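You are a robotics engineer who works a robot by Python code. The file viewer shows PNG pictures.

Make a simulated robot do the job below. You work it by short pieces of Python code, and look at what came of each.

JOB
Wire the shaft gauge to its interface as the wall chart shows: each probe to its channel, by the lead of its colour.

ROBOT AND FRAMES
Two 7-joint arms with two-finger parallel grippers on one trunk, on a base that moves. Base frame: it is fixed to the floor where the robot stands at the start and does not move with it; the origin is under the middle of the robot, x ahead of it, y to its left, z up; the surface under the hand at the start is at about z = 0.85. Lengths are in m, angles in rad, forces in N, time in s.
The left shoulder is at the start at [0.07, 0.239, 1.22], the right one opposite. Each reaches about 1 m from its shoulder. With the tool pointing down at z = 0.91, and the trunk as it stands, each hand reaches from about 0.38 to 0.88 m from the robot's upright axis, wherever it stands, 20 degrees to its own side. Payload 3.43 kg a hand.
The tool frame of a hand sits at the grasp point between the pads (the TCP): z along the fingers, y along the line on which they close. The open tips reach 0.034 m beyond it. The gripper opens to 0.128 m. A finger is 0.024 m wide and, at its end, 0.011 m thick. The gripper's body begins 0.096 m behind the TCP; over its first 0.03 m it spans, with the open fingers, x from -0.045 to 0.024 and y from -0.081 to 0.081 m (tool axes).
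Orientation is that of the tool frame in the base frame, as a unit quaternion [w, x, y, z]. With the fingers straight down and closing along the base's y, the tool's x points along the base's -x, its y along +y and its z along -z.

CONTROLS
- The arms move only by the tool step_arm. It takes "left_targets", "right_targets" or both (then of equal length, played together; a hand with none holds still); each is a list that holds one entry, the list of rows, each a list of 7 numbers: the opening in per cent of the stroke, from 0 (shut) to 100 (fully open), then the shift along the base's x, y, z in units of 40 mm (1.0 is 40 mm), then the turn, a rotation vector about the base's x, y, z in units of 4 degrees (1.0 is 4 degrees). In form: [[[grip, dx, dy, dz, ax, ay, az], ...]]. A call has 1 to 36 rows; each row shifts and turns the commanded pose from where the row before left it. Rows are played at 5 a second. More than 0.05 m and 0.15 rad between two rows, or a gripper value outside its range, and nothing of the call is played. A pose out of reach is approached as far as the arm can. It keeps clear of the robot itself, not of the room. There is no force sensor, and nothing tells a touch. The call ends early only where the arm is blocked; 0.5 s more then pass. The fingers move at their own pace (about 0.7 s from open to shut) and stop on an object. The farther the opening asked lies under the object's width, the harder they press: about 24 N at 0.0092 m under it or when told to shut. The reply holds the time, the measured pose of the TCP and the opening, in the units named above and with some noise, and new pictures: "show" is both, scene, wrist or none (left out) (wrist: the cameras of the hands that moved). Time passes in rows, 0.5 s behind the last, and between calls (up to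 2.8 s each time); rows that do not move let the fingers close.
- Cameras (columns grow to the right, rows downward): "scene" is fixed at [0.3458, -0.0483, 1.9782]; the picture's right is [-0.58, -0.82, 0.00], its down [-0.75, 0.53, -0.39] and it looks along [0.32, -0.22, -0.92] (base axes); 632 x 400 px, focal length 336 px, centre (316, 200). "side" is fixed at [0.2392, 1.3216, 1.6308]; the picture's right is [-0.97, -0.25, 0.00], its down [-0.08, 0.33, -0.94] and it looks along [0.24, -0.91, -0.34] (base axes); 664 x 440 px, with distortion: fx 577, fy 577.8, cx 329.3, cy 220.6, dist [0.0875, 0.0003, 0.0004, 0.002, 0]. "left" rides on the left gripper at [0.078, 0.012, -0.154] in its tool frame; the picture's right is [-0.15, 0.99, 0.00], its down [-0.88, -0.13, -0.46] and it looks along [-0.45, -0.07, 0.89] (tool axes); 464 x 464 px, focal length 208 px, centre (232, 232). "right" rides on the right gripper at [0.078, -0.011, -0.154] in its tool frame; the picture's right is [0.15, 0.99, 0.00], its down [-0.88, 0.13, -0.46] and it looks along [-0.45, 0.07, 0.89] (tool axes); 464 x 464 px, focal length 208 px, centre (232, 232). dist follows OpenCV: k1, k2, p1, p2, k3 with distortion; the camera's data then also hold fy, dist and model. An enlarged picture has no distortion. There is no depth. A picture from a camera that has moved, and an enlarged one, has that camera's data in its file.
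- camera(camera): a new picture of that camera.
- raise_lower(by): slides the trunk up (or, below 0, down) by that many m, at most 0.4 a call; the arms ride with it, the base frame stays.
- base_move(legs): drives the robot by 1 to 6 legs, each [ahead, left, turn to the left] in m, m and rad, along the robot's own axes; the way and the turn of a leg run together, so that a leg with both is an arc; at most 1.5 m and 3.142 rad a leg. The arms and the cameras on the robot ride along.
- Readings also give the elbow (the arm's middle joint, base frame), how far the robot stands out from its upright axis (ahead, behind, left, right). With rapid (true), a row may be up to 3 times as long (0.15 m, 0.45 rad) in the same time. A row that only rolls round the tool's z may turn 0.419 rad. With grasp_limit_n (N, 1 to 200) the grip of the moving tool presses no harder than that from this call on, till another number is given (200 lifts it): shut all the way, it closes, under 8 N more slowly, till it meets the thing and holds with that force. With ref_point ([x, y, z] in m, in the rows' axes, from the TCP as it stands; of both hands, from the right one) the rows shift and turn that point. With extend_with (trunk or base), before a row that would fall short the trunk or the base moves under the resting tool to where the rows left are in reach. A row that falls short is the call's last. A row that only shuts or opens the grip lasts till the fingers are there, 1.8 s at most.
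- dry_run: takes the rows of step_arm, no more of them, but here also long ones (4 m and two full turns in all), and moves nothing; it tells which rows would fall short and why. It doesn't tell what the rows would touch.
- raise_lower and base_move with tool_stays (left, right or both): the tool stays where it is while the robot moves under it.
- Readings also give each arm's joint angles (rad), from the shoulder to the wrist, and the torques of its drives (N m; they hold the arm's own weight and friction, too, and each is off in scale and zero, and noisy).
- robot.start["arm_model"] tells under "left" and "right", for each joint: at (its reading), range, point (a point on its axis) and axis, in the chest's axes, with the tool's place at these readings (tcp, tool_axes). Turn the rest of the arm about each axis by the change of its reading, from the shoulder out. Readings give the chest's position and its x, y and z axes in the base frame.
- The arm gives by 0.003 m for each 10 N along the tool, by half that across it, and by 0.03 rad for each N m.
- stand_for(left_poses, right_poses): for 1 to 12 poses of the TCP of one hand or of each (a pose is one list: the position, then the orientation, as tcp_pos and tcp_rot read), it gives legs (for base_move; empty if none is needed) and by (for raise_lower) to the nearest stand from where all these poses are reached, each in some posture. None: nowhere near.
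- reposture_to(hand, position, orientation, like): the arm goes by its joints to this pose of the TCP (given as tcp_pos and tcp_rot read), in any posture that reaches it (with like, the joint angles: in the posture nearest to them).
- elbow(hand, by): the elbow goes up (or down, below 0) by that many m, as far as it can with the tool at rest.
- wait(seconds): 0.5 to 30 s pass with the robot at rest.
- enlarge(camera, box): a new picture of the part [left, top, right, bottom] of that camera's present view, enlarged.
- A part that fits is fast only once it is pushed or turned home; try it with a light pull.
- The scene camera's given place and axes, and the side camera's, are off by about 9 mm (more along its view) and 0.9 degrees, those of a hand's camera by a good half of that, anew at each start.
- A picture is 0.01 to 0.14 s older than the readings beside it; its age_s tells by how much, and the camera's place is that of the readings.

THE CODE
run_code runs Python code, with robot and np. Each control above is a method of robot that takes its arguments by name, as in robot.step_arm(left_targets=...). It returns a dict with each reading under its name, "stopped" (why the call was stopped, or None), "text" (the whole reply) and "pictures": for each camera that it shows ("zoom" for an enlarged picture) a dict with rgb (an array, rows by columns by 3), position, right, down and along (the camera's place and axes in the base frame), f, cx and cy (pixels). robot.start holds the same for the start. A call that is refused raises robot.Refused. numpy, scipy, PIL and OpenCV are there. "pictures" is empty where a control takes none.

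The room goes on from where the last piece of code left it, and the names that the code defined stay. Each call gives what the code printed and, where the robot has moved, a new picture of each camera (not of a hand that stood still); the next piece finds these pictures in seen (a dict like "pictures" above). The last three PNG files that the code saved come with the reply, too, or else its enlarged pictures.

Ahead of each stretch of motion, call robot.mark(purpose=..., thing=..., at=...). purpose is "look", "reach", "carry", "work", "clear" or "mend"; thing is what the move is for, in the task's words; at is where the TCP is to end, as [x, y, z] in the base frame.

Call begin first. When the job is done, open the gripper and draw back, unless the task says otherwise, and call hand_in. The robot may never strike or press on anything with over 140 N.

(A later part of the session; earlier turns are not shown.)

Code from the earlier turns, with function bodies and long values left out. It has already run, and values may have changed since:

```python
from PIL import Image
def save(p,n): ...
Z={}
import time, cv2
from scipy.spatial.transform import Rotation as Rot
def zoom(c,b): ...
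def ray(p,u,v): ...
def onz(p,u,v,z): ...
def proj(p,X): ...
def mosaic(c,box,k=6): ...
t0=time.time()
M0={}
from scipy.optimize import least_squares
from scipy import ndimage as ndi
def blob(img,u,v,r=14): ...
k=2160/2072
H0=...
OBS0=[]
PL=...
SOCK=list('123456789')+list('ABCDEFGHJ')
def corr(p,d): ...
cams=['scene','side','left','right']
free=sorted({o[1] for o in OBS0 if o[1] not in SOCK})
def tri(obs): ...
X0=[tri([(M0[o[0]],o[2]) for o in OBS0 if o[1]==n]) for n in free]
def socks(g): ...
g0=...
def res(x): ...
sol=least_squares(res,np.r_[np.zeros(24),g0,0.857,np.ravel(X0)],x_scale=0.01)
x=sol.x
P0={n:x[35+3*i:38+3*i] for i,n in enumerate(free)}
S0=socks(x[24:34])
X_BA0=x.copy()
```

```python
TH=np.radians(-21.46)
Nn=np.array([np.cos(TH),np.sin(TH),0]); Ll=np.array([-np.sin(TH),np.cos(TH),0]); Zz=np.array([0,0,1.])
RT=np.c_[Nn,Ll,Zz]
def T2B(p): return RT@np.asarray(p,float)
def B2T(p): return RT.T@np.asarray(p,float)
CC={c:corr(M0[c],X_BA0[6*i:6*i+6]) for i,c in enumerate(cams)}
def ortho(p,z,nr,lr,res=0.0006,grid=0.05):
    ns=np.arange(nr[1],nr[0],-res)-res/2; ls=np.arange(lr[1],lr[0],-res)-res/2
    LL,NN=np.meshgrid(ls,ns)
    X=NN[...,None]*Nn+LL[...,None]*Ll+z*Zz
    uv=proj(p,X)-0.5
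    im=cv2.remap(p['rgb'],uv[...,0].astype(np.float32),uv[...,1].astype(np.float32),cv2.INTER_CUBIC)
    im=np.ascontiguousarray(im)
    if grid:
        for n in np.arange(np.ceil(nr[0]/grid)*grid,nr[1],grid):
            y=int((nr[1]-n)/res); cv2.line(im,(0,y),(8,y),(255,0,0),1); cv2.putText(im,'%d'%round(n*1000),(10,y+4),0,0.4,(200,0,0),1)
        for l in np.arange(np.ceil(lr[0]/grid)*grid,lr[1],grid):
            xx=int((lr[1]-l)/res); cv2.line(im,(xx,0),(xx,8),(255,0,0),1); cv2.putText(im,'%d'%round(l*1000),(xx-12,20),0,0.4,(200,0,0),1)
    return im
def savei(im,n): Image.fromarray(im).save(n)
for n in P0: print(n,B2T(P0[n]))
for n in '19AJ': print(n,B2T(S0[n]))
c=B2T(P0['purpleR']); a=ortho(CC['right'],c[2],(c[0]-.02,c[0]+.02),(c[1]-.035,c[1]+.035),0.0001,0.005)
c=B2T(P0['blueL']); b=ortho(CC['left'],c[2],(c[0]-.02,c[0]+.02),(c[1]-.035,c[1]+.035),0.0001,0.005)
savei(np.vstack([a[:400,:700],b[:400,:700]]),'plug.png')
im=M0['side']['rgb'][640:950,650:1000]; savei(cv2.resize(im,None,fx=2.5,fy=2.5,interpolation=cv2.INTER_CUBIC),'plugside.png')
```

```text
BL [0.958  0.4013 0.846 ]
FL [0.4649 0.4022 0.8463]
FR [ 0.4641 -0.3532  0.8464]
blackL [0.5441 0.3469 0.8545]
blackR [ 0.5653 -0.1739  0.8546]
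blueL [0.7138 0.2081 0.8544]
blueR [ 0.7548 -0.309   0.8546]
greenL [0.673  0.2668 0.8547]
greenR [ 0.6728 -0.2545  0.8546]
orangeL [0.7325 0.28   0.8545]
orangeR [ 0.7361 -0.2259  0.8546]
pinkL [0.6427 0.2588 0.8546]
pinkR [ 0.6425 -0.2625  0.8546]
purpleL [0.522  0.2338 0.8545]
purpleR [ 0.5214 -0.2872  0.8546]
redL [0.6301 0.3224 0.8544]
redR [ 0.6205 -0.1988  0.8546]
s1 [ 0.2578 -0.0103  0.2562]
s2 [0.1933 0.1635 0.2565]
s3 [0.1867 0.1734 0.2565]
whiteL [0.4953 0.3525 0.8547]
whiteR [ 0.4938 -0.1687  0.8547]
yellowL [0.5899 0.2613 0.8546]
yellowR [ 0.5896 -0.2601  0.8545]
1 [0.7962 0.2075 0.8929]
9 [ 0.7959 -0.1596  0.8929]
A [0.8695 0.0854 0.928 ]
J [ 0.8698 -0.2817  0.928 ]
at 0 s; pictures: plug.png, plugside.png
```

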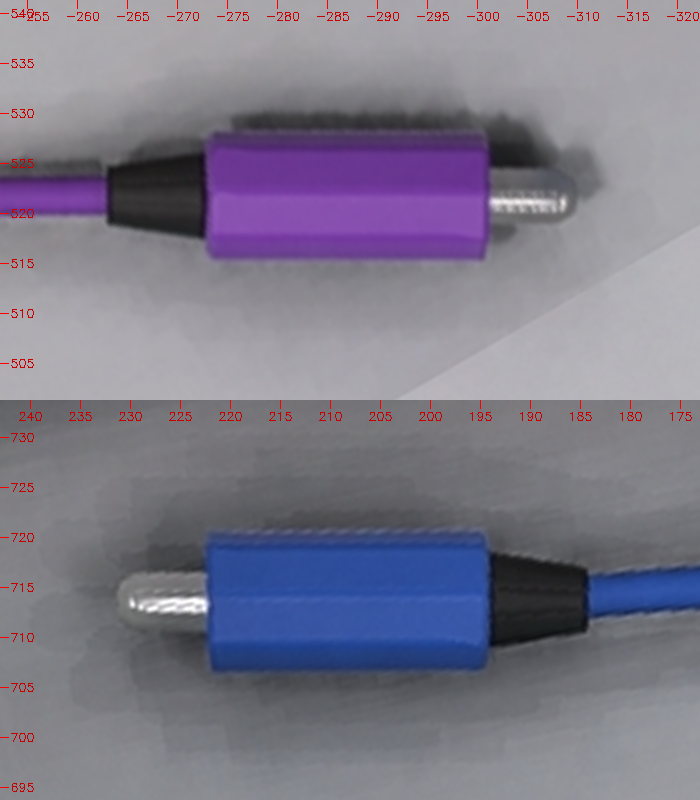

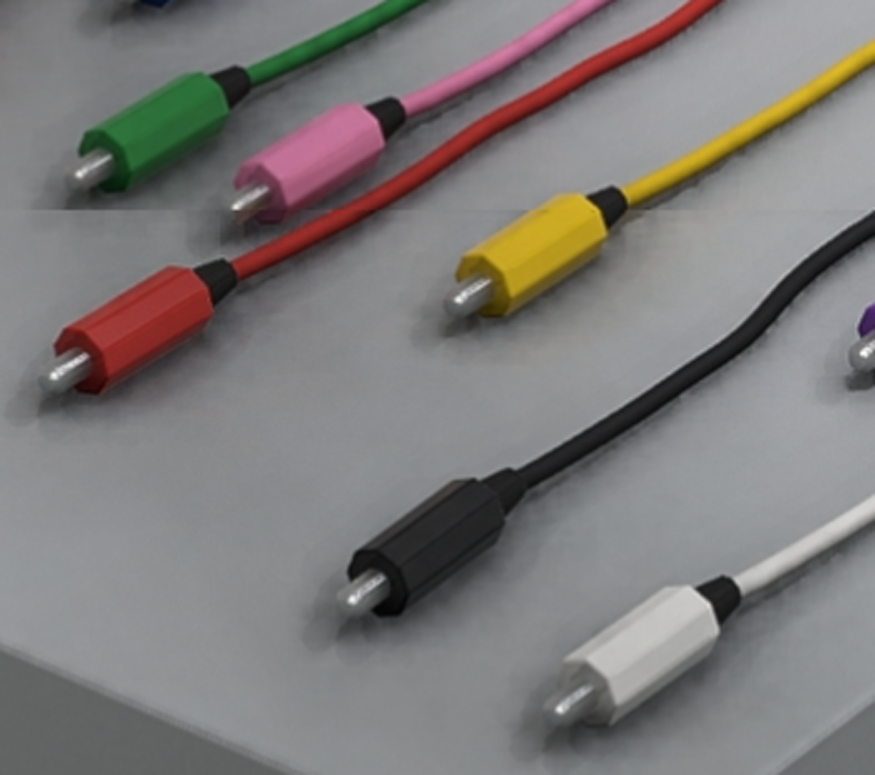

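```python
def q2R(q): return Rot.from_quat([q[1],q[2],q[3],q[0]]).as_matrix()
def R2q(R):
    q=Rot.from_matrix(R).as_quat(); return [float(q[3]),float(q[0]),float(q[1]),float(q[2])]
st=robot.start
print(st['left_tcp_rot'],st['left_tcp_pos'])
# nominal hand-eye
def axes(p): return np.c_[p['right'],p['down'],p['along']]
for h in('left','right'):
    R=q2R(st[h+'_tcp_rot']); p=st['pictures'][h]
    print(h,R.T@(p['position']-np.array(st[h+'_tcp_pos'])),'\n',(R.T@axes(p)).T)
F0={h:mosaic(h,[40,170,420,330],3) for h in('left','right')}
def toolcam(p,pos,R):
    q=dict(p); q['position']=R.T@(p['position']-np.array(pos))
    for a in('right','down','along'): q[a]=R.T@p[a]
    return q
ims=[]
for h in('left','right'):
    q=toolcam(F0[h],st[h+'_tcp_pos'],q2R(st[h+'_tcp_rot']))
    for y in(-.064,.064):
        xs=np.arange(-.03,.03,.0002); zs=np.arange(.05,-.06,-.0002); XX,ZZ=np.meshgrid(xs,zs)
        uv=proj(q,np.stack([XX,XX*0+y,ZZ],-1))-.5
        im=cv2.remap(q['rgb'],uv[...,0].astype(np.float32),uv[...,1].astype(np.float32),cv2.INTER_CUBIC)
        im=np.clip(im*1.6,0,255).astype(np.uint8)
        for xx in(-.012,0,.012): cv2.line(im,(int((xx+.03)/.0002),0),(int((xx+.03)/.0002),600),(255,0,0),1)
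        for zz in(.034,0): cv2.line(im,(0,int((.05-zz)/.0002)),(300,int((.05-zz)/.0002)),(255,0,0),1)
        ims.append(im)
savei(np.hstack(ims),'pads.png')
savei(ortho(CC['scene'],0.8546,(0.44,0.98),(-.42,.42),0.0007),'top0.png')
for nm,c,uv,z in [('white top FR','scene',(1064,467),.893),('white top BR','scene',(1037,384),.893),('white top FL','side',(599,554),.893),('white top BL','side',(510,521),.893),('blue FL','scene',(492,448),.928),('blue BL','scene',(475,368),.928),('blue FR','scene',(1228,281),.928)]:
    print(nm,B2T(onz(CC[c],*uv,z)))
print('rail FL',B2T(tri([(CC['scene'],(451,288)),(CC['side'],(534,201))])),'probe A',B2T(tri([(CC['scene'],(513,238)),(CC['side'],(571,150))])))
print('cabinet',B2T(tri([(CC['scene'],(1562,783)),(CC['right'],(193,92))])))
```

```text
[-0.002, 0.0, 1.0, 0.001] [0.6379, -0.0179, 1.1241]
left [ 0.0797  0.0131 -0.1539] 
 [[-0.1469  0.9891  0.0005]
 [-0.8785 -0.1303 -0.4598]
 [-0.4548 -0.068   0.8881]]
right [ 0.0783 -0.0108 -0.1532] 
 [[ 0.1479  0.989  -0.0006]
 [-0.8792  0.1312 -0.4582]
 [-0.453   0.0683  0.8889]]
white top FR [ 0.7598 -0.1991  0.893 ]
white top BR [ 0.8159 -0.1995  0.893 ]
white top FL [0.756  0.2501 0.893 ]
white top BL [0.8141 0.2492 0.893 ]
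blue FL [0.8373 0.1242 0.928 ]
blue BL [0.89   0.1239 0.928 ]
blue FR [ 0.8378 -0.3201  0.928 ]
rail FL [0.907  0.1255 0.9968] probe A [0.92   0.0852 1.0105]
cabinet [ 0.5004 -0.382   0.953 ]
at 0 s; pictures: pads.png, top0.png
```

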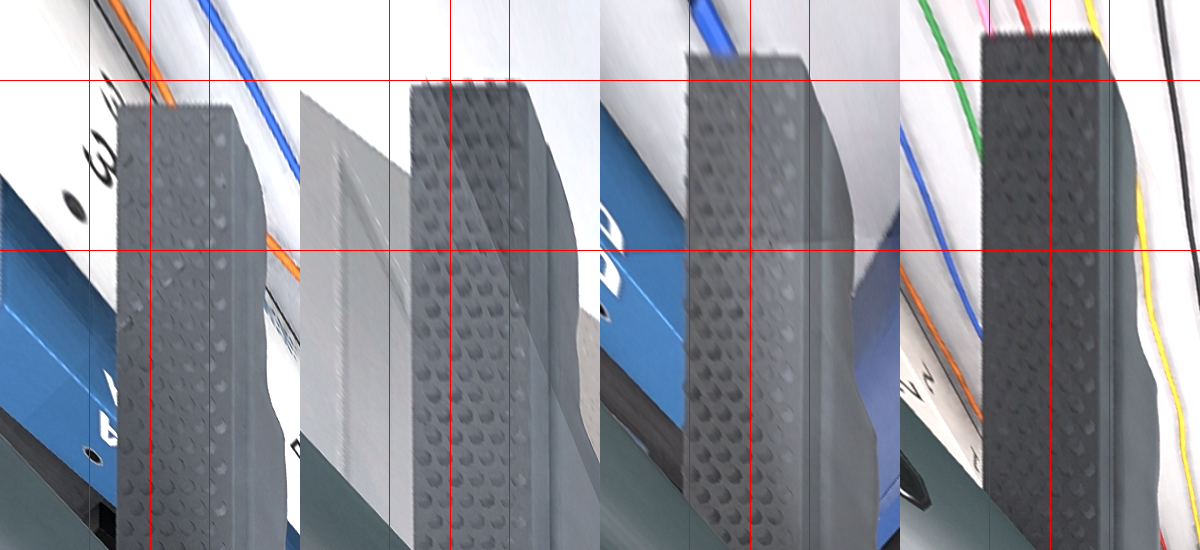

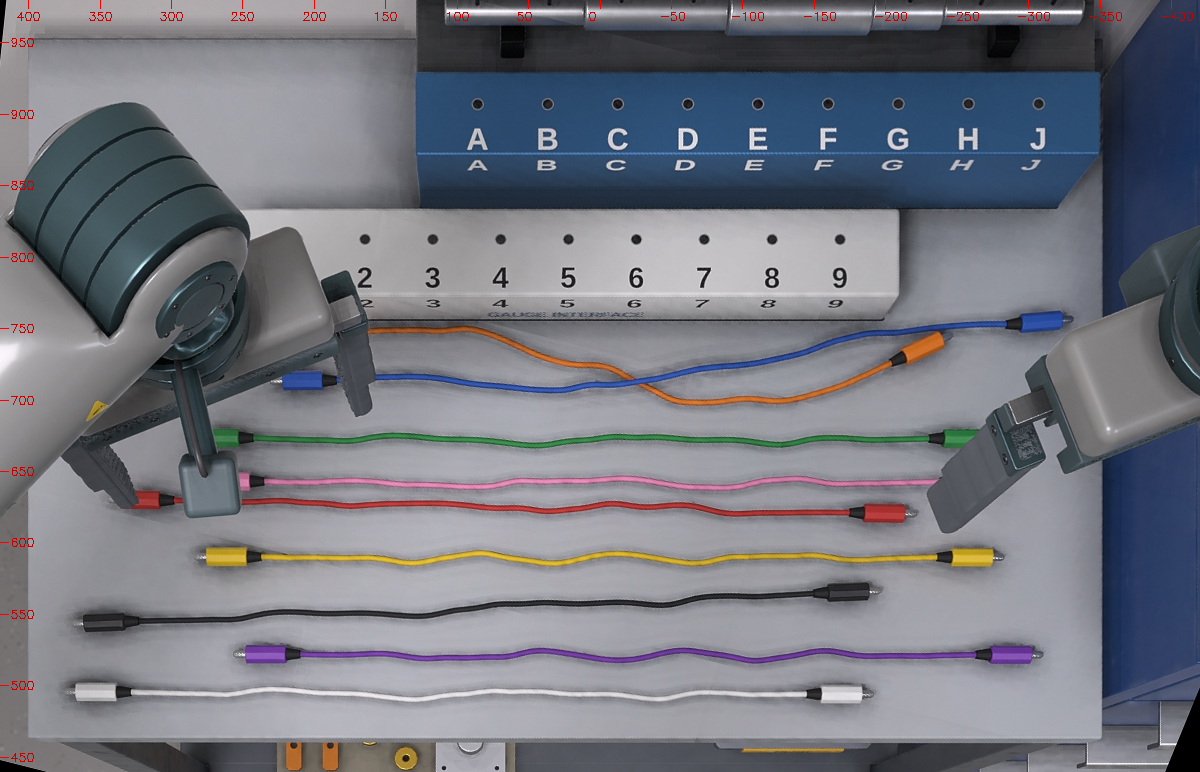

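```python
for i in range(4):
    r=robot.camera(camera='left'); p=r['pictures']['left']; print(r.get('time'),r.get('left_tcp_pos'),p['position'],p['along'],p['right'])
print(r['text'])
AM=robot.start['arm_model']
def fk(h,q,full=False):
    m=AM[h]; R=np.eye(3); t=np.zeros(3); pts=[]; axs=[]
    for i in range(7):
        a=np.array(m['axis'][i]); a=a/np.linalg.norm(a); p=np.array(m['point'][i])
        pts.append(R@p+t); axs.append(R@a)
        Ri=Rot.from_rotvec(a*(q[i]-m['at'][i])).as_matrix()
        t=t+R@(p-Ri@p); R=R@Ri
    P=R@np.array(m['tcp'])+t; Rt=R@np.array(m['tool_axes']).T
    return (P,Rt,np.array(pts),np.array(axs)) if full else (P,Rt)
for h in('left','right'):
    P,Rt,pts,axs=fk(h,np.zeros(7),True); print(h,P); print(pts); print(axs)
```

```text
None None [ 0.5588 -0.0051  1.2783] [ 0.4512 -0.0662 -0.89  ] [0.1469 0.9891 0.0009]
None None [ 0.5588 -0.0051  1.2783] [ 0.4512 -0.0662 -0.89  ] [0.1469 0.9891 0.0009]
None None [ 0.5588 -0.0051  1.2783] [ 0.4512 -0.0662 -0.89  ] [0.1469 0.9891 0.0009]
None None [ 0.5588 -0.0051  1.2783] [ 0.4512 -0.0662 -0.89  ] [0.1469 0.9891 0.0009]
taken
left [ 0.0693  0.2397 -1.0008]
[[ 0.0654  0.1652  0.0003]
 [ 0.0654  0.2414  0.0002]
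 [ 0.066   0.2412 -0.1283]
 [ 0.0998  0.2408 -0.4281]
 [ 0.0675  0.2405 -0.5359]
 [ 0.0684  0.2402 -0.7648]
 [ 0.0686  0.24   -0.8198]]
[[ 0.     -1.      0.0016]
 [ 1.      0.      0.0038]
 [-0.0038  0.0016  1.    ]
 [ 0.     -1.      0.0016]
 [-0.0038  0.0016  1.    ]
 [-0.     -1.      0.0016]
 [-0.0037  0.0016  1.    ]]
right [ 0.0692 -0.2392 -0.9999]
[[ 0.0654 -0.1613  0.0009]
 [ 0.0654 -0.2375  0.001 ]
 [ 0.0659 -0.2377 -0.1275]
 [ 0.0996 -0.2382 -0.4272]
 [ 0.0674 -0.2384 -0.535 ]
 [ 0.0683 -0.2387 -0.7639]
 [ 0.0684 -0.2389 -0.8189]]
[[ 0.     -1.      0.0016]
 [-1.     -0.     -0.0036]
 [ 0.0036 -0.0016 -1.    ]
 [-0.0001 -1.      0.0016]
 [ 0.0036 -0.0016 -1.    ]
 [-0.     -1.      0.0015]
 [ 0.0036 -0.0015 -1.    ]]
at 0 s; pictures: none, as the robot has not moved
```

```python
def Rz(a): return Rot.from_rotvec([0,0,a]).as_matrix()
def Rpick(psi,al):
    # psi: heading of the pin in bench axes (0 = to the wall, +90deg = left); al: lean from vertical
    p=T2B([np.cos(psi),np.sin(psi),0]); z=p*np.sin(al)-Zz*np.cos(al); x=p*np.cos(al)+Zz*np.sin(al)
    return np.c_[x,np.cross(z,x),z]
def Rins(psi,al):
    h=T2B([np.cos(psi),np.sin(psi),0]); z=h*np.cos(al)-Zz*np.sin(al); x=-h*np.sin(al)-Zz*np.cos(al)
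    return np.c_[x,np.cross(z,x),z]
def ik(h,P,R,chest,Rc,q0,w=0.02):
    lo,hi=np.array(AM[h]['range']).T; mid=(lo+hi)/2; half=(hi-lo)/2
    Pl=Rc.T@(P-chest); Rl=Rc.T@R; q=np.array(q0,float)
    for it in range(80):
        p,r,pts,axs=fk(h,q,True)
        e=np.r_[Pl-p,0.3*Rot.from_matrix(Rl@r.T).as_rotvec()]
        J=np.vstack([np.cross(axs,p-pts).T,0.3*axs.T])
        Jp=J.T@np.linalg.inv(J@J.T+1e-4*np.eye(6))
        u=(q-mid)/half
        dq=Jp@e+(np.eye(7)-np.linalg.pinv(J)@J)@(-u**5*(0.3 if it<60 else 0))
        dq*=min(1,0.3/max(np.abs(dq).max(),1e-9)); q=np.clip(q+dq,lo,hi)
        if np.abs(dq).max()<1e-4: break
    p,r,pts,axs=fk(h,q,True)
    return q,np.linalg.norm(np.r_[Pl-p,0.3*Rot.from_matrix(Rl@r.T).as_rotvec()]),np.min(np.minimum(q-lo,hi-q)),chest+Rc@pts[3]
d2r=np.radians
Gt=np.array([-0.008,0,0.028])
def test(h,bn,bl,hd,cz):
    chest=T2B([bn,bl,cz]); Rc=Rz(TH+hd); out=[]
    R=Rins(0,d2r(52)); q0,_,_,_=ik(h,S0['5']+[0,0,.1],R,chest,Rc,robot.start[h+'_joint angles'])
    L=[(n,S0[n]+[0,0,.02],Rins(0,d2r(52))) for n in '19AJ']
    L+=[(n,P0[n],Rpick(d2r(90 if n[-1]=='L' else -90),d2r(48))) for n in('orangeL','whiteL','blueR','purpleR','whiteR')]
    for n,G,R in L:
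        q,e,m,el=ik(h,G-R@Gt,R,chest,Rc,q0); out.append((n,round(e,3),round(m,2),np.round(q,2),np.round(B2T(el),2)))
    return out
for h,a in [('right',(0.11,0.08,0,1.22)),('left',(0.11,-0.08,0,1.22))]:
    print(h,a)
    for o in test(h,*a): print('  ',*o)
```

```text
right (0.11, 0.08, 0, 1.22)
   1 0.422 0.0 [-1.15  2.57  1.1   1.98 -2.25  1.33 -0.92] [ 0.52 -0.37  1.36]
   9 0.002 0.0 [-1.15  2.54  0.64  2.04 -2.45  0.82 -1.23] [ 0.52 -0.38  1.35]
   A 0.281 0.0 [-1.15  2.57  1.04  1.79 -2.17  1.09 -1.29] [ 0.52 -0.37  1.36]
   J 0.0 0.09 [-1.06  2.42  0.53  1.75 -2.15  0.52 -1.7 ] [ 0.48 -0.43  1.36]
   orangeL 0.371 0.0 [-1.15  2.57  0.93  1.71 -0.47  0.1  -1.12] [ 0.52 -0.37  1.36]
   whiteL 0.424 0.0 [-1.15  2.57  1.07  2.35 -2.86  0.71  1.49] [ 0.52 -0.37  1.36]
   blueR 0.291 0.0 [-1.15  2.57  0.6   1.55 -1.65  1.45 -3.  ] [ 0.52 -0.38  1.35]
   purpleR 0.103 0.0 [-1.15  2.57  0.6   2.28 -1.78  1.57 -2.89] [ 0.52 -0.38  1.35]
   whiteR 0.2 0.0 [-1.15  2.57  0.82  2.31 -1.59  1.63 -2.64] [ 0.52 -0.37  1.35]
left (0.11, -0.08, 0, 1.22)
   1 0.0 0.46 [ 1.36  0.95 -1.6   2.03 -2.4   1.19 -1.88] [0.45 0.49 1.16]
   9 0.0 0.47 [ 1.61  0.06 -1.91  1.68 -2.25  1.32 -1.33] [0.6  0.16 1.23]
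   A 0.0 0.59 [ 1.57  0.61 -1.76  1.79 -2.27  1.19 -1.77] [0.55 0.38 1.21]
   J 0.0 0.16 [ 1.59 -0.24 -1.83  1.08 -2.11  1.23 -1.64] [0.58 0.03 1.22]
   orangeL 0.146 0.0 [ 1.81  0.27 -2.57  1.57 -1.62  1.44 -3.  ] [0.59 0.26 1.29]
   whiteL 0.0 0.01 [ 1.74  0.7  -2.48  2.34 -1.95  1.75 -2.99] [0.52 0.42 1.25]
   blueR 0.0 0.49 [ 1.18  0.09 -1.42  1.21 -1.49  0.82 -0.67] [0.57 0.17 1.06]
   purpleR 0.0 0.49 [ 0.91  0.25 -1.39  2.02 -2.21  1.    0.07] [0.52 0.23 0.97]
   whiteR 0.0 0.25 [ 0.76  0.52 -1.23  2.27 -2.15  1.06 -0.05] [0.45 0.35 0.95]
at 0 s; pictures: none, as the robot has not moved
```

```python
a=zoom('scene',[380,0,632,300]); b=zoom('side',[370,80,530,240]); save(a,'cabA.png'); save(b,'cabB.png')
CA=corr(a,X_BA0[0:6]); CB=corr(b,X_BA0[6:12])
```

```text
at 0 s; pictures: cabA.png, cabB.png
```

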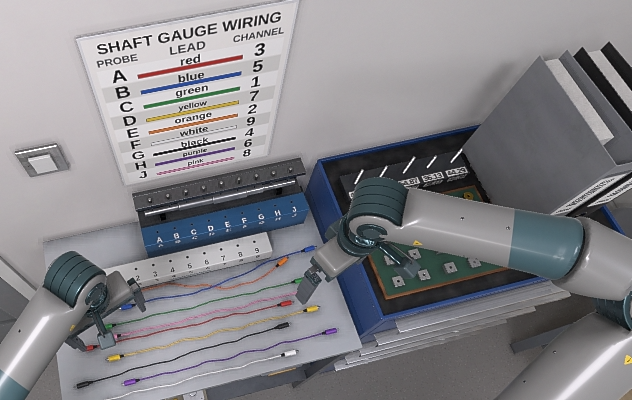

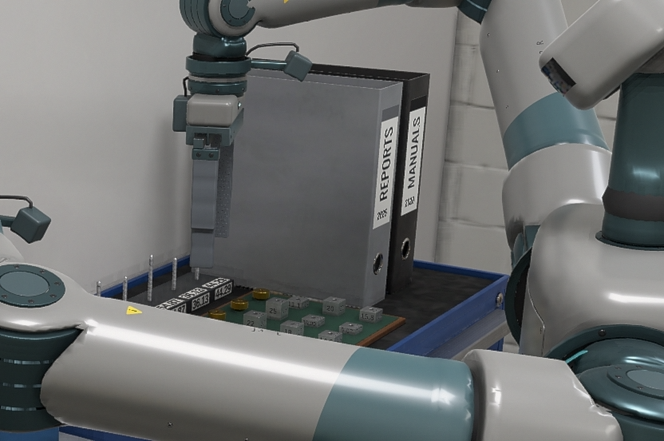

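```python
print('binder top front',B2T(tri([(CA,(614,152)),(CB,(379,89))])),'bottom',B2T(onz(CB,362,307,0.945)),'pin',B2T(tri([(CA,(461,151)),(CB,(175,258))])))
def ik_sw(h,P,R,chest,Rc,sw,q0):
    # elbow at swivel sw (0 = below the shoulder-wrist line, + = outward)
    lo,hi=np.array(AM[h]['range']).T
    Pl=Rc.T@(P-chest); Rl=Rc.T@R; q=np.array(q0,float); sg=1 if h=='left' else -1
    S=np.array(AM[h]['point'][1]); W=Pl-Rl[:,2]*0.236; a=(W-S)/np.linalg.norm(W-S)
    dn=-Zz+a*a[2]; dn/=np.linalg.norm(dn); out=np.cross(a,dn)*sg
    nrm=np.cross(a,dn*np.cos(sw)+out*np.sin(sw))
    for it in range(40):
        p,r,pts,axs=fk(h,q,True)
        e=np.r_[Pl-p,0.3*Rot.from_matrix(Rl@r.T).as_rotvec(),-(pts[3]-S)@nrm]
        Je=np.zeros(7); Je[:3]=np.cross(axs[:3],pts[3]-pts[:3])@nrm
        J=np.vstack([np.cross(axs,p-pts).T,0.3*axs.T,Je])
        dq=J.T@np.linalg.solve(J@J.T+1e-5*np.eye(7),e); dq*=min(1,0.4/max(np.abs(dq).max(),1e-9)); q=q+dq
        if np.abs(dq).max()<1e-3: break
    return q,np.linalg.norm(e),np.min(np.minimum(q-lo,hi-q)),chest+Rc@pts[3]
def scan(h,bn,bl,cz,L):
    chest=T2B([bn,bl,cz]); Rc=Rz(TH)
    for n,G,R in L:
        s=''
        for sw in(30,50,70,90):
            q,e,m,el=ik_sw(h,G-R@Gt,R,chest,Rc,d2r(sw),[1.3,.4,-1.5,1.6,-2.1,1.1,-1.3])
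            s+=' | %d e%.3f m%.2f'%(sw,e,m)
            if sw==70: s+=' '+str(np.round(q,1))+str(np.round(B2T(el),2))
        print(h,n,s)
LR=[(n,S0[n]+[0,0,.02],Rins(0,d2r(50))) for n in '19AJ']+[(n,P0[n],Rpick(d2r(90),d2r(48))) for n in('orangeL','whiteL','purpleL')]
LL=[(n,S0[n]+[0,0,.02],Rins(0,d2r(50))) for n in '19AJ']+[(n,P0[n],Rpick(d2r(-90),d2r(48))) for n in('blueR','purpleR','whiteR')]
scan('right',.11,-.04,1.24,LR); scan('left',.11,-.04,1.24,LL)
```

```text
binder top front [ 0.6408 -0.8018  1.2685] bottom [ 0.6413 -0.8289  0.945 ] pin [ 0.8855 -0.7307  1.0008]
right 1  | 30 e0.000 m-0.36 | 50 e0.000 m-0.07 | 70 e0.000 m0.11 [ 1.2 -0.3 -1.5  1.2 -2.7  1.5 -1.7][ 0.55 -0.12  1.1 ] | 90 e0.000 m0.11
right 9  | 30 e0.000 m-0.14 | 50 e0.000 m0.06 | 70 e0.000 m0.22 [ 1.   0.5 -1.3  2.  -2.6  1.6 -1.9][ 0.51 -0.48  1.06] | 90 e0.000 m0.33
right A  | 30 e0.000 m-0.26 | 50 e0.000 m0.01 | 70 e0.000 m0.26 [ 1.2 -0.  -1.4  1.4 -2.6  1.5 -1.8][ 0.58 -0.23  1.11] | 90 e0.000 m0.38
right J  | 30 e0.000 m0.05 | 50 e0.000 m0.23 | 70 e0.000 m0.38 [ 1.1  0.7 -1.1  1.8 -2.5  1.4 -2.2][ 0.48 -0.54  1.09] | 90 e0.000 m0.48
right orangeL  | 30 e0.000 m0.17 | 50 e0.000 m0.25 | 70 e0.000 m0.30 [ 1.1 -0.1 -1.4  1.  -1.6  0.8 -0.7][ 0.56 -0.2   1.07] | 90 e0.000 m0.30
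right whiteL  | 30 e0.000 m0.16 | 50 e0.000 m0.22 | 70 e0.000 m0.23 [ 1.1 -0.2 -1.6  1.6 -2.3  0.8  0.3][ 0.54 -0.17  1.04] | 90 e0.000 m0.19
right purpleL  | 30 e0.000 m0.39 | 50 e0.000 m0.48 | 70 e0.000 m0.52 [ 1.   0.1 -1.6  1.9 -2.2  0.8  0.2][ 0.55 -0.29  1.02] | 90 e0.000 m0.48
left 1  | 30 e0.000 m0.01 | 50 e0.000 m0.17 | 70 e0.000 m0.28 [ 0.9  0.8 -1.1  2.  -2.6  1.4 -2.1][0.44 0.49 1.06] | 90 e0.000 m0.35
left 9  | 30 e0.000 m-0.31 | 50 e0.000 m-0.05 | 70 e0.000 m0.20 [ 1.2  0.  -1.4  1.6 -2.7  1.6 -1.7][0.57 0.17 1.08] | 90 e0.000 m0.41
left A  | 30 e0.000 m-0.08 | 50 e0.000 m0.14 | 70 e0.000 m0.31 [ 1.1  0.5 -1.2  1.8 -2.5  1.5 -2. ][0.54 0.38 1.09] | 90 e0.000 m0.45
left J  | 30 e0.000 m-0.31 | 50 e0.000 m-0.02 | 70 e0.000 m0.06 [ 1.3 -0.3 -1.4  0.9 -2.6  1.4 -1.9][0.55 0.03 1.14] | 90 e0.000 m0.06
left blueR  | 30 e0.000 m0.24 | 50 e0.000 m0.34 | 70 e0.000 m0.38 [ 1.1 -0.  -1.4  1.1 -1.5  0.8 -0.7][0.57 0.16 1.07] | 90 e0.000 m0.39
left purpleR  | 30 e0.000 m0.43 | 50 e0.000 m0.53 | 70 e0.000 m0.57 [ 1.   0.2 -1.6  1.9 -2.2  0.8  0.2][0.54 0.24 1.02] | 90 e0.000 m0.54
left whiteR  | 30 e0.000 m0.33 | 50 e0.000 m0.33 | 70 e0.000 m0.33 [ 0.9  0.5 -1.5  2.2 -2.2  0.9  0.1][0.5  0.36 1.  ] | 90 e0.000 m0.33
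at 0 s; pictures: none, as the robot has not moved
```

```python
LOG=[]; CUR={}
def note(r):
    if r.get('left_tcp_pos') is not None:
        CUR.update({k:v for k,v in r.items() if k not in('pictures','text')}); LOG.append(dict(CUR))
    return r
note(robot.start)
def meas(h): return np.array(CUR[h+'_tcp_pos']),q2R(CUR[h+'_tcp_rot'])
tgt=T2B([0.11,-0.04,0]); v=Rz(-TH/2)@tgt/(np.sin(TH/2)/(TH/2))
robot.mark(purpose='reach',thing='blue lead (stand square to the bench)',at=[float(a) for a in P0['blueL']])
r=note(robot.base_move(legs=[[float(v[0]),float(v[1]),float(TH)]])); print(r['text'])
for h in('left','right'): print(h,B2T(meas(h)[0]))
```

```text
time: 2.0
left_tcp_pos: [0.6753, -0.3267, 1.1234]
left_tcp_rot: [-0.002, 0.185, 0.983, 0.003]
left_finger_gap: 0.128
left_joint angles: [1.698, 0.171, -1.372, 1.381, -1.489, 1.81, -1.909]
left_joint torques: [41.06, 3.48, 13.17, -0.58, 0.0, 0.19, -0.14]
left_elbow: [0.6486, 0.0058, 1.2796]
right_tcp_pos: [0.3557, -0.6198, 1.2078]
right_tcp_rot: [-0.001, 0.185, 0.983, 0.003]
right_finger_gap: 0.128
right_joint angles: [-0.194, 2.206, 0.412, 2.03, -0.941, 1.436, -2.529]
right_joint torques: [12.5, 18.04, 8.32, -4.01, 0.02, -0.01, 0.22]
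right_elbow: [0.0207, -0.6679, 1.4757]
trunk travel left (down, up): [-0.7, 0.24]
robot x, y, heading: [0.0892, -0.0817, -0.375]
stands out: [0.688, 0.299, 0.353, 0.669]
chest position: [0.0924, -0.081, 1.2202]
chest axes: [[0.9317, -0.3633, -0.0043], [0.3633, 0.9317, 0.0027], [0.0031, -0.0041, 1.0]]
left [ 0.748  -0.057   1.1234]
right [ 0.5578 -0.4467  1.2078]
at 2 s; pictures: scene, right, left, side
```

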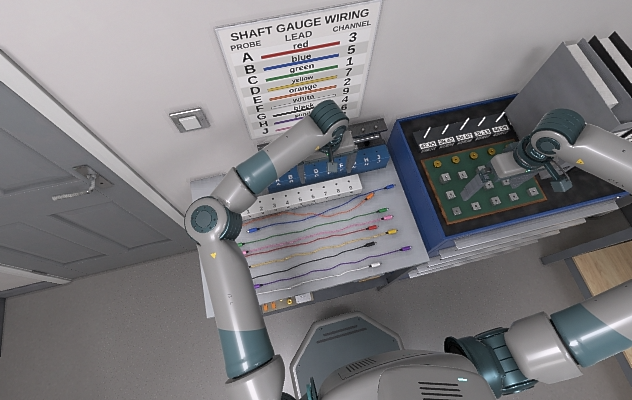

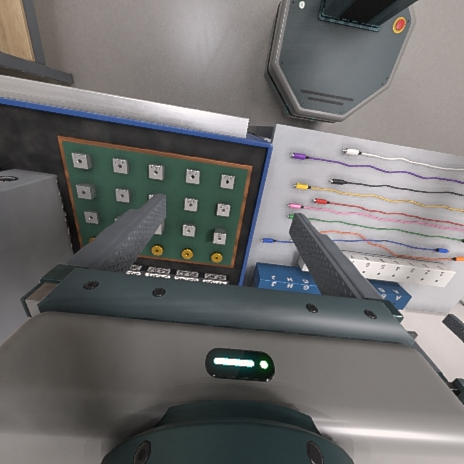

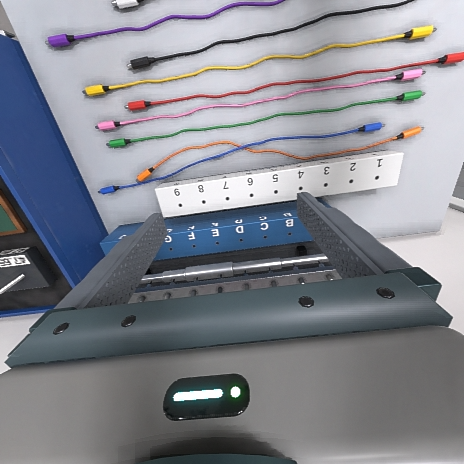

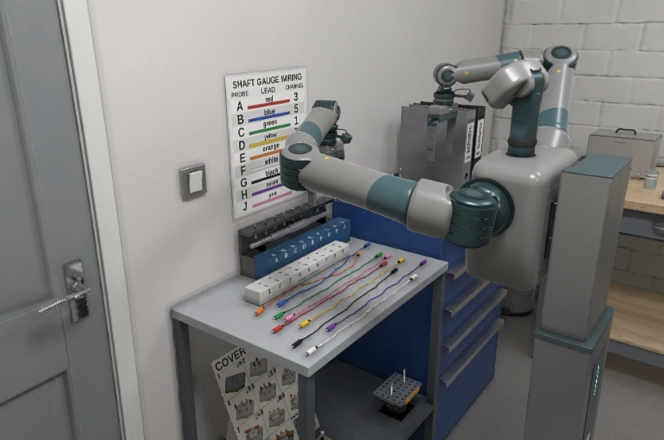

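```python
M1={'left':mosaic('left',[30,0,464,270]),'right':mosaic('right',[250,130,464,315])}
from scipy.spatial import ConvexHull
PR=0.0065/np.cos(np.pi/8); PLEN=0.028
def plugverts(c,a,up,roll=0.):
    e2=np.cross(up,a); e2/=np.linalg.norm(e2); e3=np.cross(a,e2)
    an=np.pi/8+np.arange(8)*np.pi/4+roll
    ring=PR*(np.outer(np.cos(an),e2)+np.outer(np.sin(an),e3))
    return np.vstack([c+ring+a*PLEN/2,c+ring-a*PLEN/2]),e2,e3
def roundverts(c,a,e2,e3,prof):
    an=np.arange(16)*np.pi/8; u=np.outer(np.cos(an),e2)+np.outer(np.sin(an),e3)
    return np.vstack([c+a*s+u*r for s,r in prof])
PINP=[(.014,.00275),(.02025,.00275),(.0216,.00238),(.0226,.0014),(.023,.0001)]; BOOTP=[(-.014,.0042),(-.024,.0028)]
HUE={'red':0,'orange':24,'yellow':49,'green':132,'blue':222,'purple':275,'pink':330}
def member(rgb,col):
    f=rgb.astype(np.float32)
    if col in HUE:
        hsv=cv2.cvtColor(f/255,cv2.COLOR_RGB2HSV); dh=np.abs((hsv[...,0]-HUE[col]+180)%360-180)
        ch=f.max(2)-f.min(2)
        return ch*np.clip((45-dh)/20,0,1)
    return f.min(2) if col=='white' else 255-f.max(2)
def hull2(uv):
    return uv[ConvexHull(uv).vertices]
def inpoly(poly,pts,margin=0):
    e=np.roll(poly,-1,0)-poly; n=np.c_[e[:,1],-e[:,0]]; n/=np.linalg.norm(n,axis=1)[:,None]+1e-12
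    return (np.einsum('kij,ij->ki',pts[:,None]-poly[None],n)).max(1)<margin
def edgepts(p,m,V,skip,rad):
    uv=proj(p,V); idx=ConvexHull(uv).vertices; out=[]
    for i,j in zip(idx,np.roll(idx,-1)):
        e=uv[j]-uv[i]; L=np.linalg.norm(e)
        if L<3: continue
        n=np.array([e[1],-e[0]])/L; k=max(1,int(L/3)); ts=(np.arange(k)+.5)/k
        P=uv[i]+ts[:,None]*e; ok=np.ones(k,bool)
        for s in skip: ok&=~inpoly(s,P,3)
        s=np.arange(-rad,rad+.01,.25)
        for t,pt in zip(ts[ok],P[ok]):
            q=pt+s[:,None]*n-.5
            if q.min()<0 or q[:,0].max()>m.shape[1]-1 or q[:,1].max()>m.shape[0]-1: continue
            pr=ndi.map_coordinates(m,[q[:,1],q[:,0]],order=1); g=-ndi.gaussian_filter1d(pr,4,order=1)*4
            b=np.argmax(g*np.exp(-(s/rad)**2*.7))
            if g[b]>2.5 and 0<b<len(s)-1: out.append((i,j,t,n,pt+s[b]*n,g[b]))
    return out
def fitplug(p,col,c0,psi0,z=None,rads=(12,6,3,3),roll=0.,init=True):
    # plug lying flat; psi = heading of pin in base axes
    m=member(p['rgb'],col); x=np.array([c0[0],c0[1],psi0]); z=c0[2] if z is None else z
    def geo(x):
        a=np.array([np.cos(x[2]),np.sin(x[2]),0]); c=np.array([x[0],x[1],z]); V,e2,e3=plugverts(c,a,Zz,roll); return c,a,V,e2,e3
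    if init:
        poly=hull2(proj(p,geo(x)[2])); ce=poly.mean(0); R_=int(np.ptp(poly,axis=0).max()*.5+12); S_=int(R_*.8)
        k=np.zeros((2*R_+1,2*R_+1),np.float32); cv2.fillConvexPoly(k,np.round(poly-ce+R_).astype(np.int32),1.)
        o=cv2.dilate(k,np.ones((11,11)))-k; k=k/k.sum()-o/o.sum()
        w=cv2.getRectSubPix(m.astype(np.float32),(2*(R_+S_)+1,)*2,tuple(map(float,ce-.5)))
        cc=cv2.matchTemplate(w,k,cv2.TM_CCORR); iy,ix=np.unravel_index(cc.argmax(),cc.shape)
        x[:2]=onz(p,*(proj(p,geo(x)[0])+[ix-S_,iy-S_]),z)[:2]
    for rad in rads:
        c,a,V,e2,e3=geo(x); skip=[hull2(proj(p,roundverts(c,a,e2,e3,pr))) for pr in(PINP,BOOTP)]
        E=edgepts(p,m,V,skip,rad)
        if len(E)<10: return None
        I=np.array([e[0] for e in E]);J=np.array([e[1] for e in E]);T=np.array([e[2] for e in E])[:,None];N=np.array([e[3] for e in E]);Q=np.array([e[4] for e in E])
        def f(y):
            uv=proj(p,geo(y)[2]); return ((uv[I]*(1-T)+uv[J]*T-Q)*N).sum(1)+y[3]
        s=least_squares(f,np.r_[x,0],loss='soft_l1',f_scale=.7,x_scale=[.001,.001,.05,1]); x=s.x[:3]
    c,a,V,e2,e3=geo(x)
    return dict(c=c,a=a,psi=x[2],rms=np.sqrt(np.mean(s.fun**2)),n=len(E),grow=s.x[3],uv=proj(p,c))
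def drawplug(im,p,c,a,up=Zz,colr=(0,255,0),off=(0,0),k=1):
    V,e2,e3=plugverts(c,a,up)
    for W in(V,roundverts(c,a,e2,e3,PINP),roundverts(c,a,e2,e3,BOOTP)):
        cv2.polylines(im,[np.round(((hull2(proj(p,W))-off)*k-.5)*16).astype(np.int32)],True,colr,1,cv2.LINE_AA,4)
PLUGS=[n for n in P0 if n[-1] in 'LR' and len(n)>2]
PSI={n:TH+(np.pi/2 if n[-1]=='L' else -np.pi/2) for n in PLUGS}; PSI['orangeR']+=d2r(27); PSI['orangeL']+=d2r(12); PSI['blueR']+=d2r(4)
def handcorr(p,i):
    # carry the start correction of a hand camera to a new place
    p0=M0[cams[i]]; d=X_BA0[6*i:6*i+6]; Rr=axes(p)@axes(p0).T
    return corr(p,np.r_[Rr@d[:3],Rr@d[3:]])
VIEWS=[dict(cam='scene',p=M0['scene'],g=CC['scene']),dict(cam='side',p=M0['side'],g=CC['side']),dict(cam='left',p=M0['left'],g=CC['left'],rd=LOG[0]),dict(cam='right',p=M0['right'],g=CC['right'],rd=LOG[0]),
       dict(cam='left',p=M1['left'],g=handcorr(M1['left'],2),rd=LOG[1]),dict(cam='right',p=M1['right'],g=handcorr(M1['right'],3),rd=LOG[1])]
for vi,V in enumerate(VIEWS):
    V['obs']={}; g=V['g']; Hh,Ww=g['rgb'].shape[:2]; s=''
    for n in PLUGS:
        uv=proj(g,P0[n])
        if not(40<uv[0]<Ww-40 and 40<uv[1]<Hh-40): continue
        if vi<4 and n not in PL[V['cam']]: continue
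        f=fitplug(g,n[:-1],P0[n],PSI[n],init=vi>=4,rads=(6,4,3) if vi<4 else (10,6,3,3))
        if f is None: s+=' %s:none'%n; continue
        s+=' %s:(%.1f %.1f|%.1f r%.1f g%.1f)'%(n,*(B2T(f['c']-P0[n])[:2]*1000),np.degrees(f['psi']-PSI[n]),f['rms'],f['grow'])
        if f['rms']<1.3: V['obs'][n]=(f['uv'],0.7 if n[:5] not in('white','black') else 1.2)
    print(vi,V['cam'],s)
```

```text
0 scene  blackL:(0.1 0.1|2.4 r0.1 g-1.2) blackR:(0.3 0.1|2.1 r0.1 g-1.0) blueL:(-0.3 0.0|1.2 r0.2 g-1.0) blueR:(-0.2 0.7|0.3 r0.1 g-1.0) orangeR:(-0.0 0.2|-2.2 r0.1 g-1.0) purpleL:(-0.2 0.3|0.0 r0.1 g-1.0) purpleR:(0.1 -0.2|-0.4 r0.1 g-0.9) redR:(0.1 0.0|-1.1 r0.1 g-0.9) whiteL:(0.2 -0.2|-0.1 r0.2 g-0.8) whiteR:(0.0 -0.1|-0.8 r0.3 g-1.0) yellowL:(0.2 0.0|0.1 r0.0 g-1.0) yellowR:(0.2 0.1|-0.2 r0.1 g-1.0)
1 side  blackL:(-0.3 1.1|2.5 r0.5 g-0.5) blackR:(-1.3 3.9|5.6 r0.6 g0.3) blueL:(-0.1 0.7|0.8 r0.1 g-1.0) blueR:(-0.4 1.8|1.3 r0.1 g-0.7) greenL:(-0.2 1.2|-0.4 r0.3 g-0.8) greenR:(-0.0 1.4|1.0 r0.2 g-0.8) orangeL:(0.0 0.4|1.1 r0.4 g-0.6) orangeR:(-1.1 2.4|-2.8 r0.2 g-1.0) pinkL:(-0.2 1.2|-0.8 r0.3 g-0.6) pinkR:(-0.2 2.1|-0.6 r0.3 g-0.6) purpleL:(0.2 1.2|1.4 r0.4 g-0.8) purpleR:(0.2 1.4|1.4 r0.3 g-0.6) redL:(0.1 0.5|-0.4 r0.2 g-0.8) redR:(0.1 1.0|0.0 r0.2 g-0.7) whiteL:(-0.4 -0.1|0.6 r0.6 g-0.3) whiteR:(0.3 1.1|1.7 r0.7 g-1.2) yellowL:(-0.2 1.0|-0.2 r0.4 g-0.6) yellowR:(0.1 1.6|0.7 r0.3 g-0.7)
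2 left  blackL:(0.1 -0.2|2.1 r0.5 g-1.4) blueL:(-0.2 0.5|0.4 r0.2 g-1.2) greenL:(0.3 0.2|0.0 r0.2 g-1.5) orangeL:(0.2 0.2|0.1 r0.2 g-1.5) pinkL:(0.2 0.4|0.1 r0.2 g-1.2) purpleL:(0.2 -0.1|-0.1 r0.2 g-0.4) redL:(0.0 -0.1|-1.0 r0.1 g-1.0) whiteL:(0.4 -0.6|-0.1 r0.4 g-0.8) yellowL:(0.3 -0.2|-0.0 r0.1 g-1.0)
3 right  blackL:(0.6 -1.6|2.4 r0.3 g-1.2) blackR:(0.3 0.3|2.2 r0.5 g-1.1) greenR:(0.1 -0.2|-0.1 r0.3 g-1.4) orangeR:(-0.0 0.2|-2.0 r0.2 g-1.2) pinkR:(0.2 0.3|-0.0 r0.3 g-1.2) purpleL:(0.5 -1.0|0.4 r0.3 g-0.8) purpleR:(0.4 0.4|-0.1 r0.1 g-0.6) redL:(0.4 -1.7|-0.9 r0.1 g-0.9) redR:(0.2 0.2|-1.0 r0.1 g-0.9) whiteL:(0.9 -2.7|-0.3 r0.5 g-0.3) whiteR:(0.5 0.5|-0.4 r0.4 g-0.2) yellowL:(0.6 -1.5|0.4 r0.2 g-1.0) yellowR:(0.2 0.1|-0.1 r0.2 g-1.1)
4 left  blackR:(4.3 -9.3|2.0 r0.4 g-0.4) blueL:(-1.6 -2.6|0.5 r0.2 g-1.2) blueR:(-0.9 -1.0|0.7 r0.1 g-1.1) greenL:(-0.9 -3.9|0.1 r0.3 g-0.5) greenR:(-0.5 -1.4|0.1 r0.4 g-0.4) orangeL:(-1.5 -3.2|0.3 r0.2 g-1.5) orangeR:(-0.9 -1.5|-1.7 r0.3 g-0.8) pinkL:(-1.0 -3.1|-0.1 r0.3 g-0.8) pinkR:(-0.2 -1.5|0.1 r0.3 g-0.8) purpleR:(0.1 -2.2|0.5 r0.2 g-1.3) redL:(-1.3 -1.0|-1.0 r0.4 g-1.5) redR:(-0.3 -2.2|-0.9 r0.2 g-1.4) yellowL:(-0.8 -3.4|-0.1 r0.2 g-1.5) yellowR:(-0.1 -1.9|0.3 r0.1 g-1.5)
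5 right  blackR:(0.0 -4.9|3.2 r0.7 g-0.5) blueL:(-1.2 -6.9|0.6 r0.1 g-1.1) blueR:(-1.3 -3.1|0.7 r0.1 g-1.2) greenR:(-0.9 -20.5|-0.5 r0.2 g-1.5) orangeR:none pinkR:(-0.6 -3.5|0.1 r0.1 g-1.2) purpleR:(-0.4 -3.7|0.5 r0.2 g-0.8) redR:(-0.7 -4.2|-0.9 r0.1 g-1.0) whiteR:(-0.2 -4.4|-0.1 r0.5 g-0.3) yellowR:(-0.6 -3.5|0.4 r0.2 g-1.2)
at 2 s; pictures: 133_zoom.png, 134_zoom.png, 135_zoom.png
```

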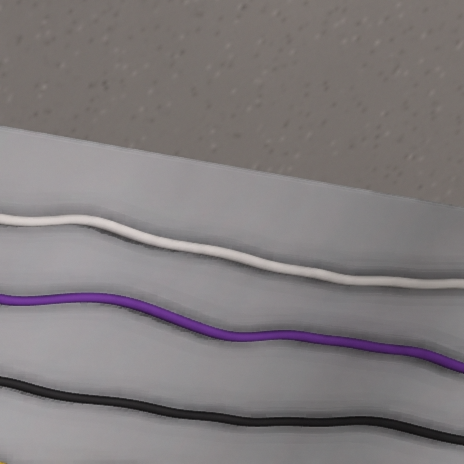

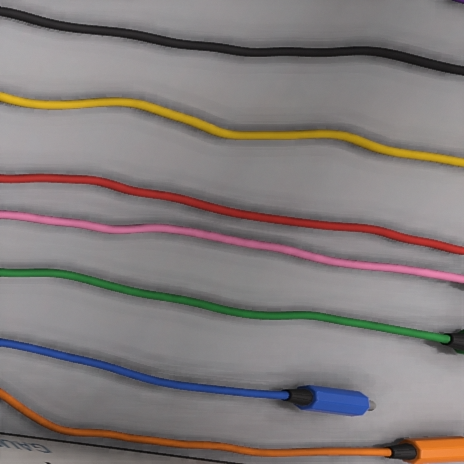

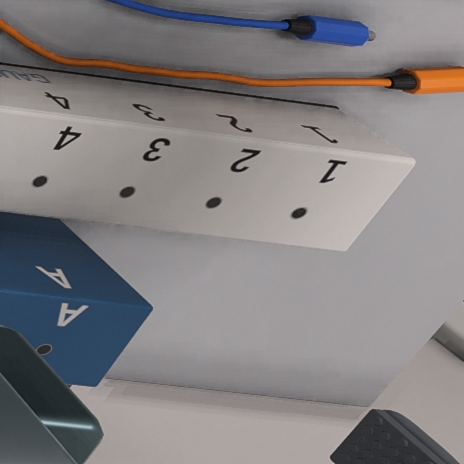

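```python
def crop(p,uv,r,k=2,gain=1.0,grid=20):
    u,v=int(uv[0]),int(uv[1]); im=cv2.getRectSubPix(p['rgb'],(2*r,2*r),(u-.5,v-.5))
    im=np.clip(cv2.resize(im,None,fx=k,fy=k,interpolation=cv2.INTER_CUBIC)*gain,0,255).astype(np.uint8)
    if grid:
        for g in range((u-r)//grid*grid+grid,u+r,grid):
            xx=int((g-u+r)*k); cv2.line(im,(xx,0),(xx,6),(255,0,0)); 
            if g%(2*grid)==0: cv2.putText(im,str(g),(xx-14,18),0,.38,(255,0,0),1)
        for g in range((v-r)//grid*grid+grid,v+r,grid):
            yy=int((g-v+r)*k); cv2.line(im,(0,yy),(6,yy),(255,0,0))
            if g%(2*grid)==0: cv2.putText(im,str(g),(8,yy+4),0,.38,(255,0,0),1)
    return im
# size of plug
for fl,ln in[(.013,.028),(.012,.028),(.012,.027),(.012,.026)]:
    PR=fl/2/np.cos(np.pi/8); PLEN=ln; o=[]
    for vi,n in[(2,'blueL'),(2,'yellowL'),(2,'orangeL'),(3,'purpleR'),(3,'yellowR'),(3,'redR'),(0,'yellowL')]:
        f=fitplug(VIEWS[vi]['g'],n[:-1],P0[n],PSI[n],init=False,rads=(6,4,3)); o.append((f['rms'],f['grow']))
    print(fl,ln,np.round(o,2).T)
FC={'left':[(M0['left'],(967,1217),(1009,1338)),(M0['left'],(1781,1098),(1782,1237))],'right':[(M0['right'],(215,750),(215,880)),(M0['right'],(990,858),(952,972))]}
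savei(np.vstack([np.hstack([crop(p,(np.array(a)+b)/2,90,3,1.4) for p,a,b in FC[h]]) for h in FC]),'tips.png')
```

```text
0.013 0.028 [[ 0.22  0.11  0.23  0.12  0.21  0.09  0.05]
 [-1.2  -1.   -1.45 -0.56 -1.08 -0.92 -1.01]]
0.012 0.028 [[ 0.11  0.22  0.14  0.16  0.12  0.17  0.08]
 [-0.44 -0.05 -0.78 -0.55 -0.48 -0.29 -0.44]]
0.012 0.027 [[ 0.32  0.12  0.32  0.22  0.24  0.1   0.09]
 [-0.4   0.02 -0.74 -0.59 -0.44 -0.22 -0.45]]
0.012 0.026 [[ 0.35  0.28  0.4   0.28  0.45  0.28  0.08]
 [-0.43  0.08 -0.73 -0.6  -0.41 -0.18 -0.44]]
at 2 s; pictures: tips.png
```

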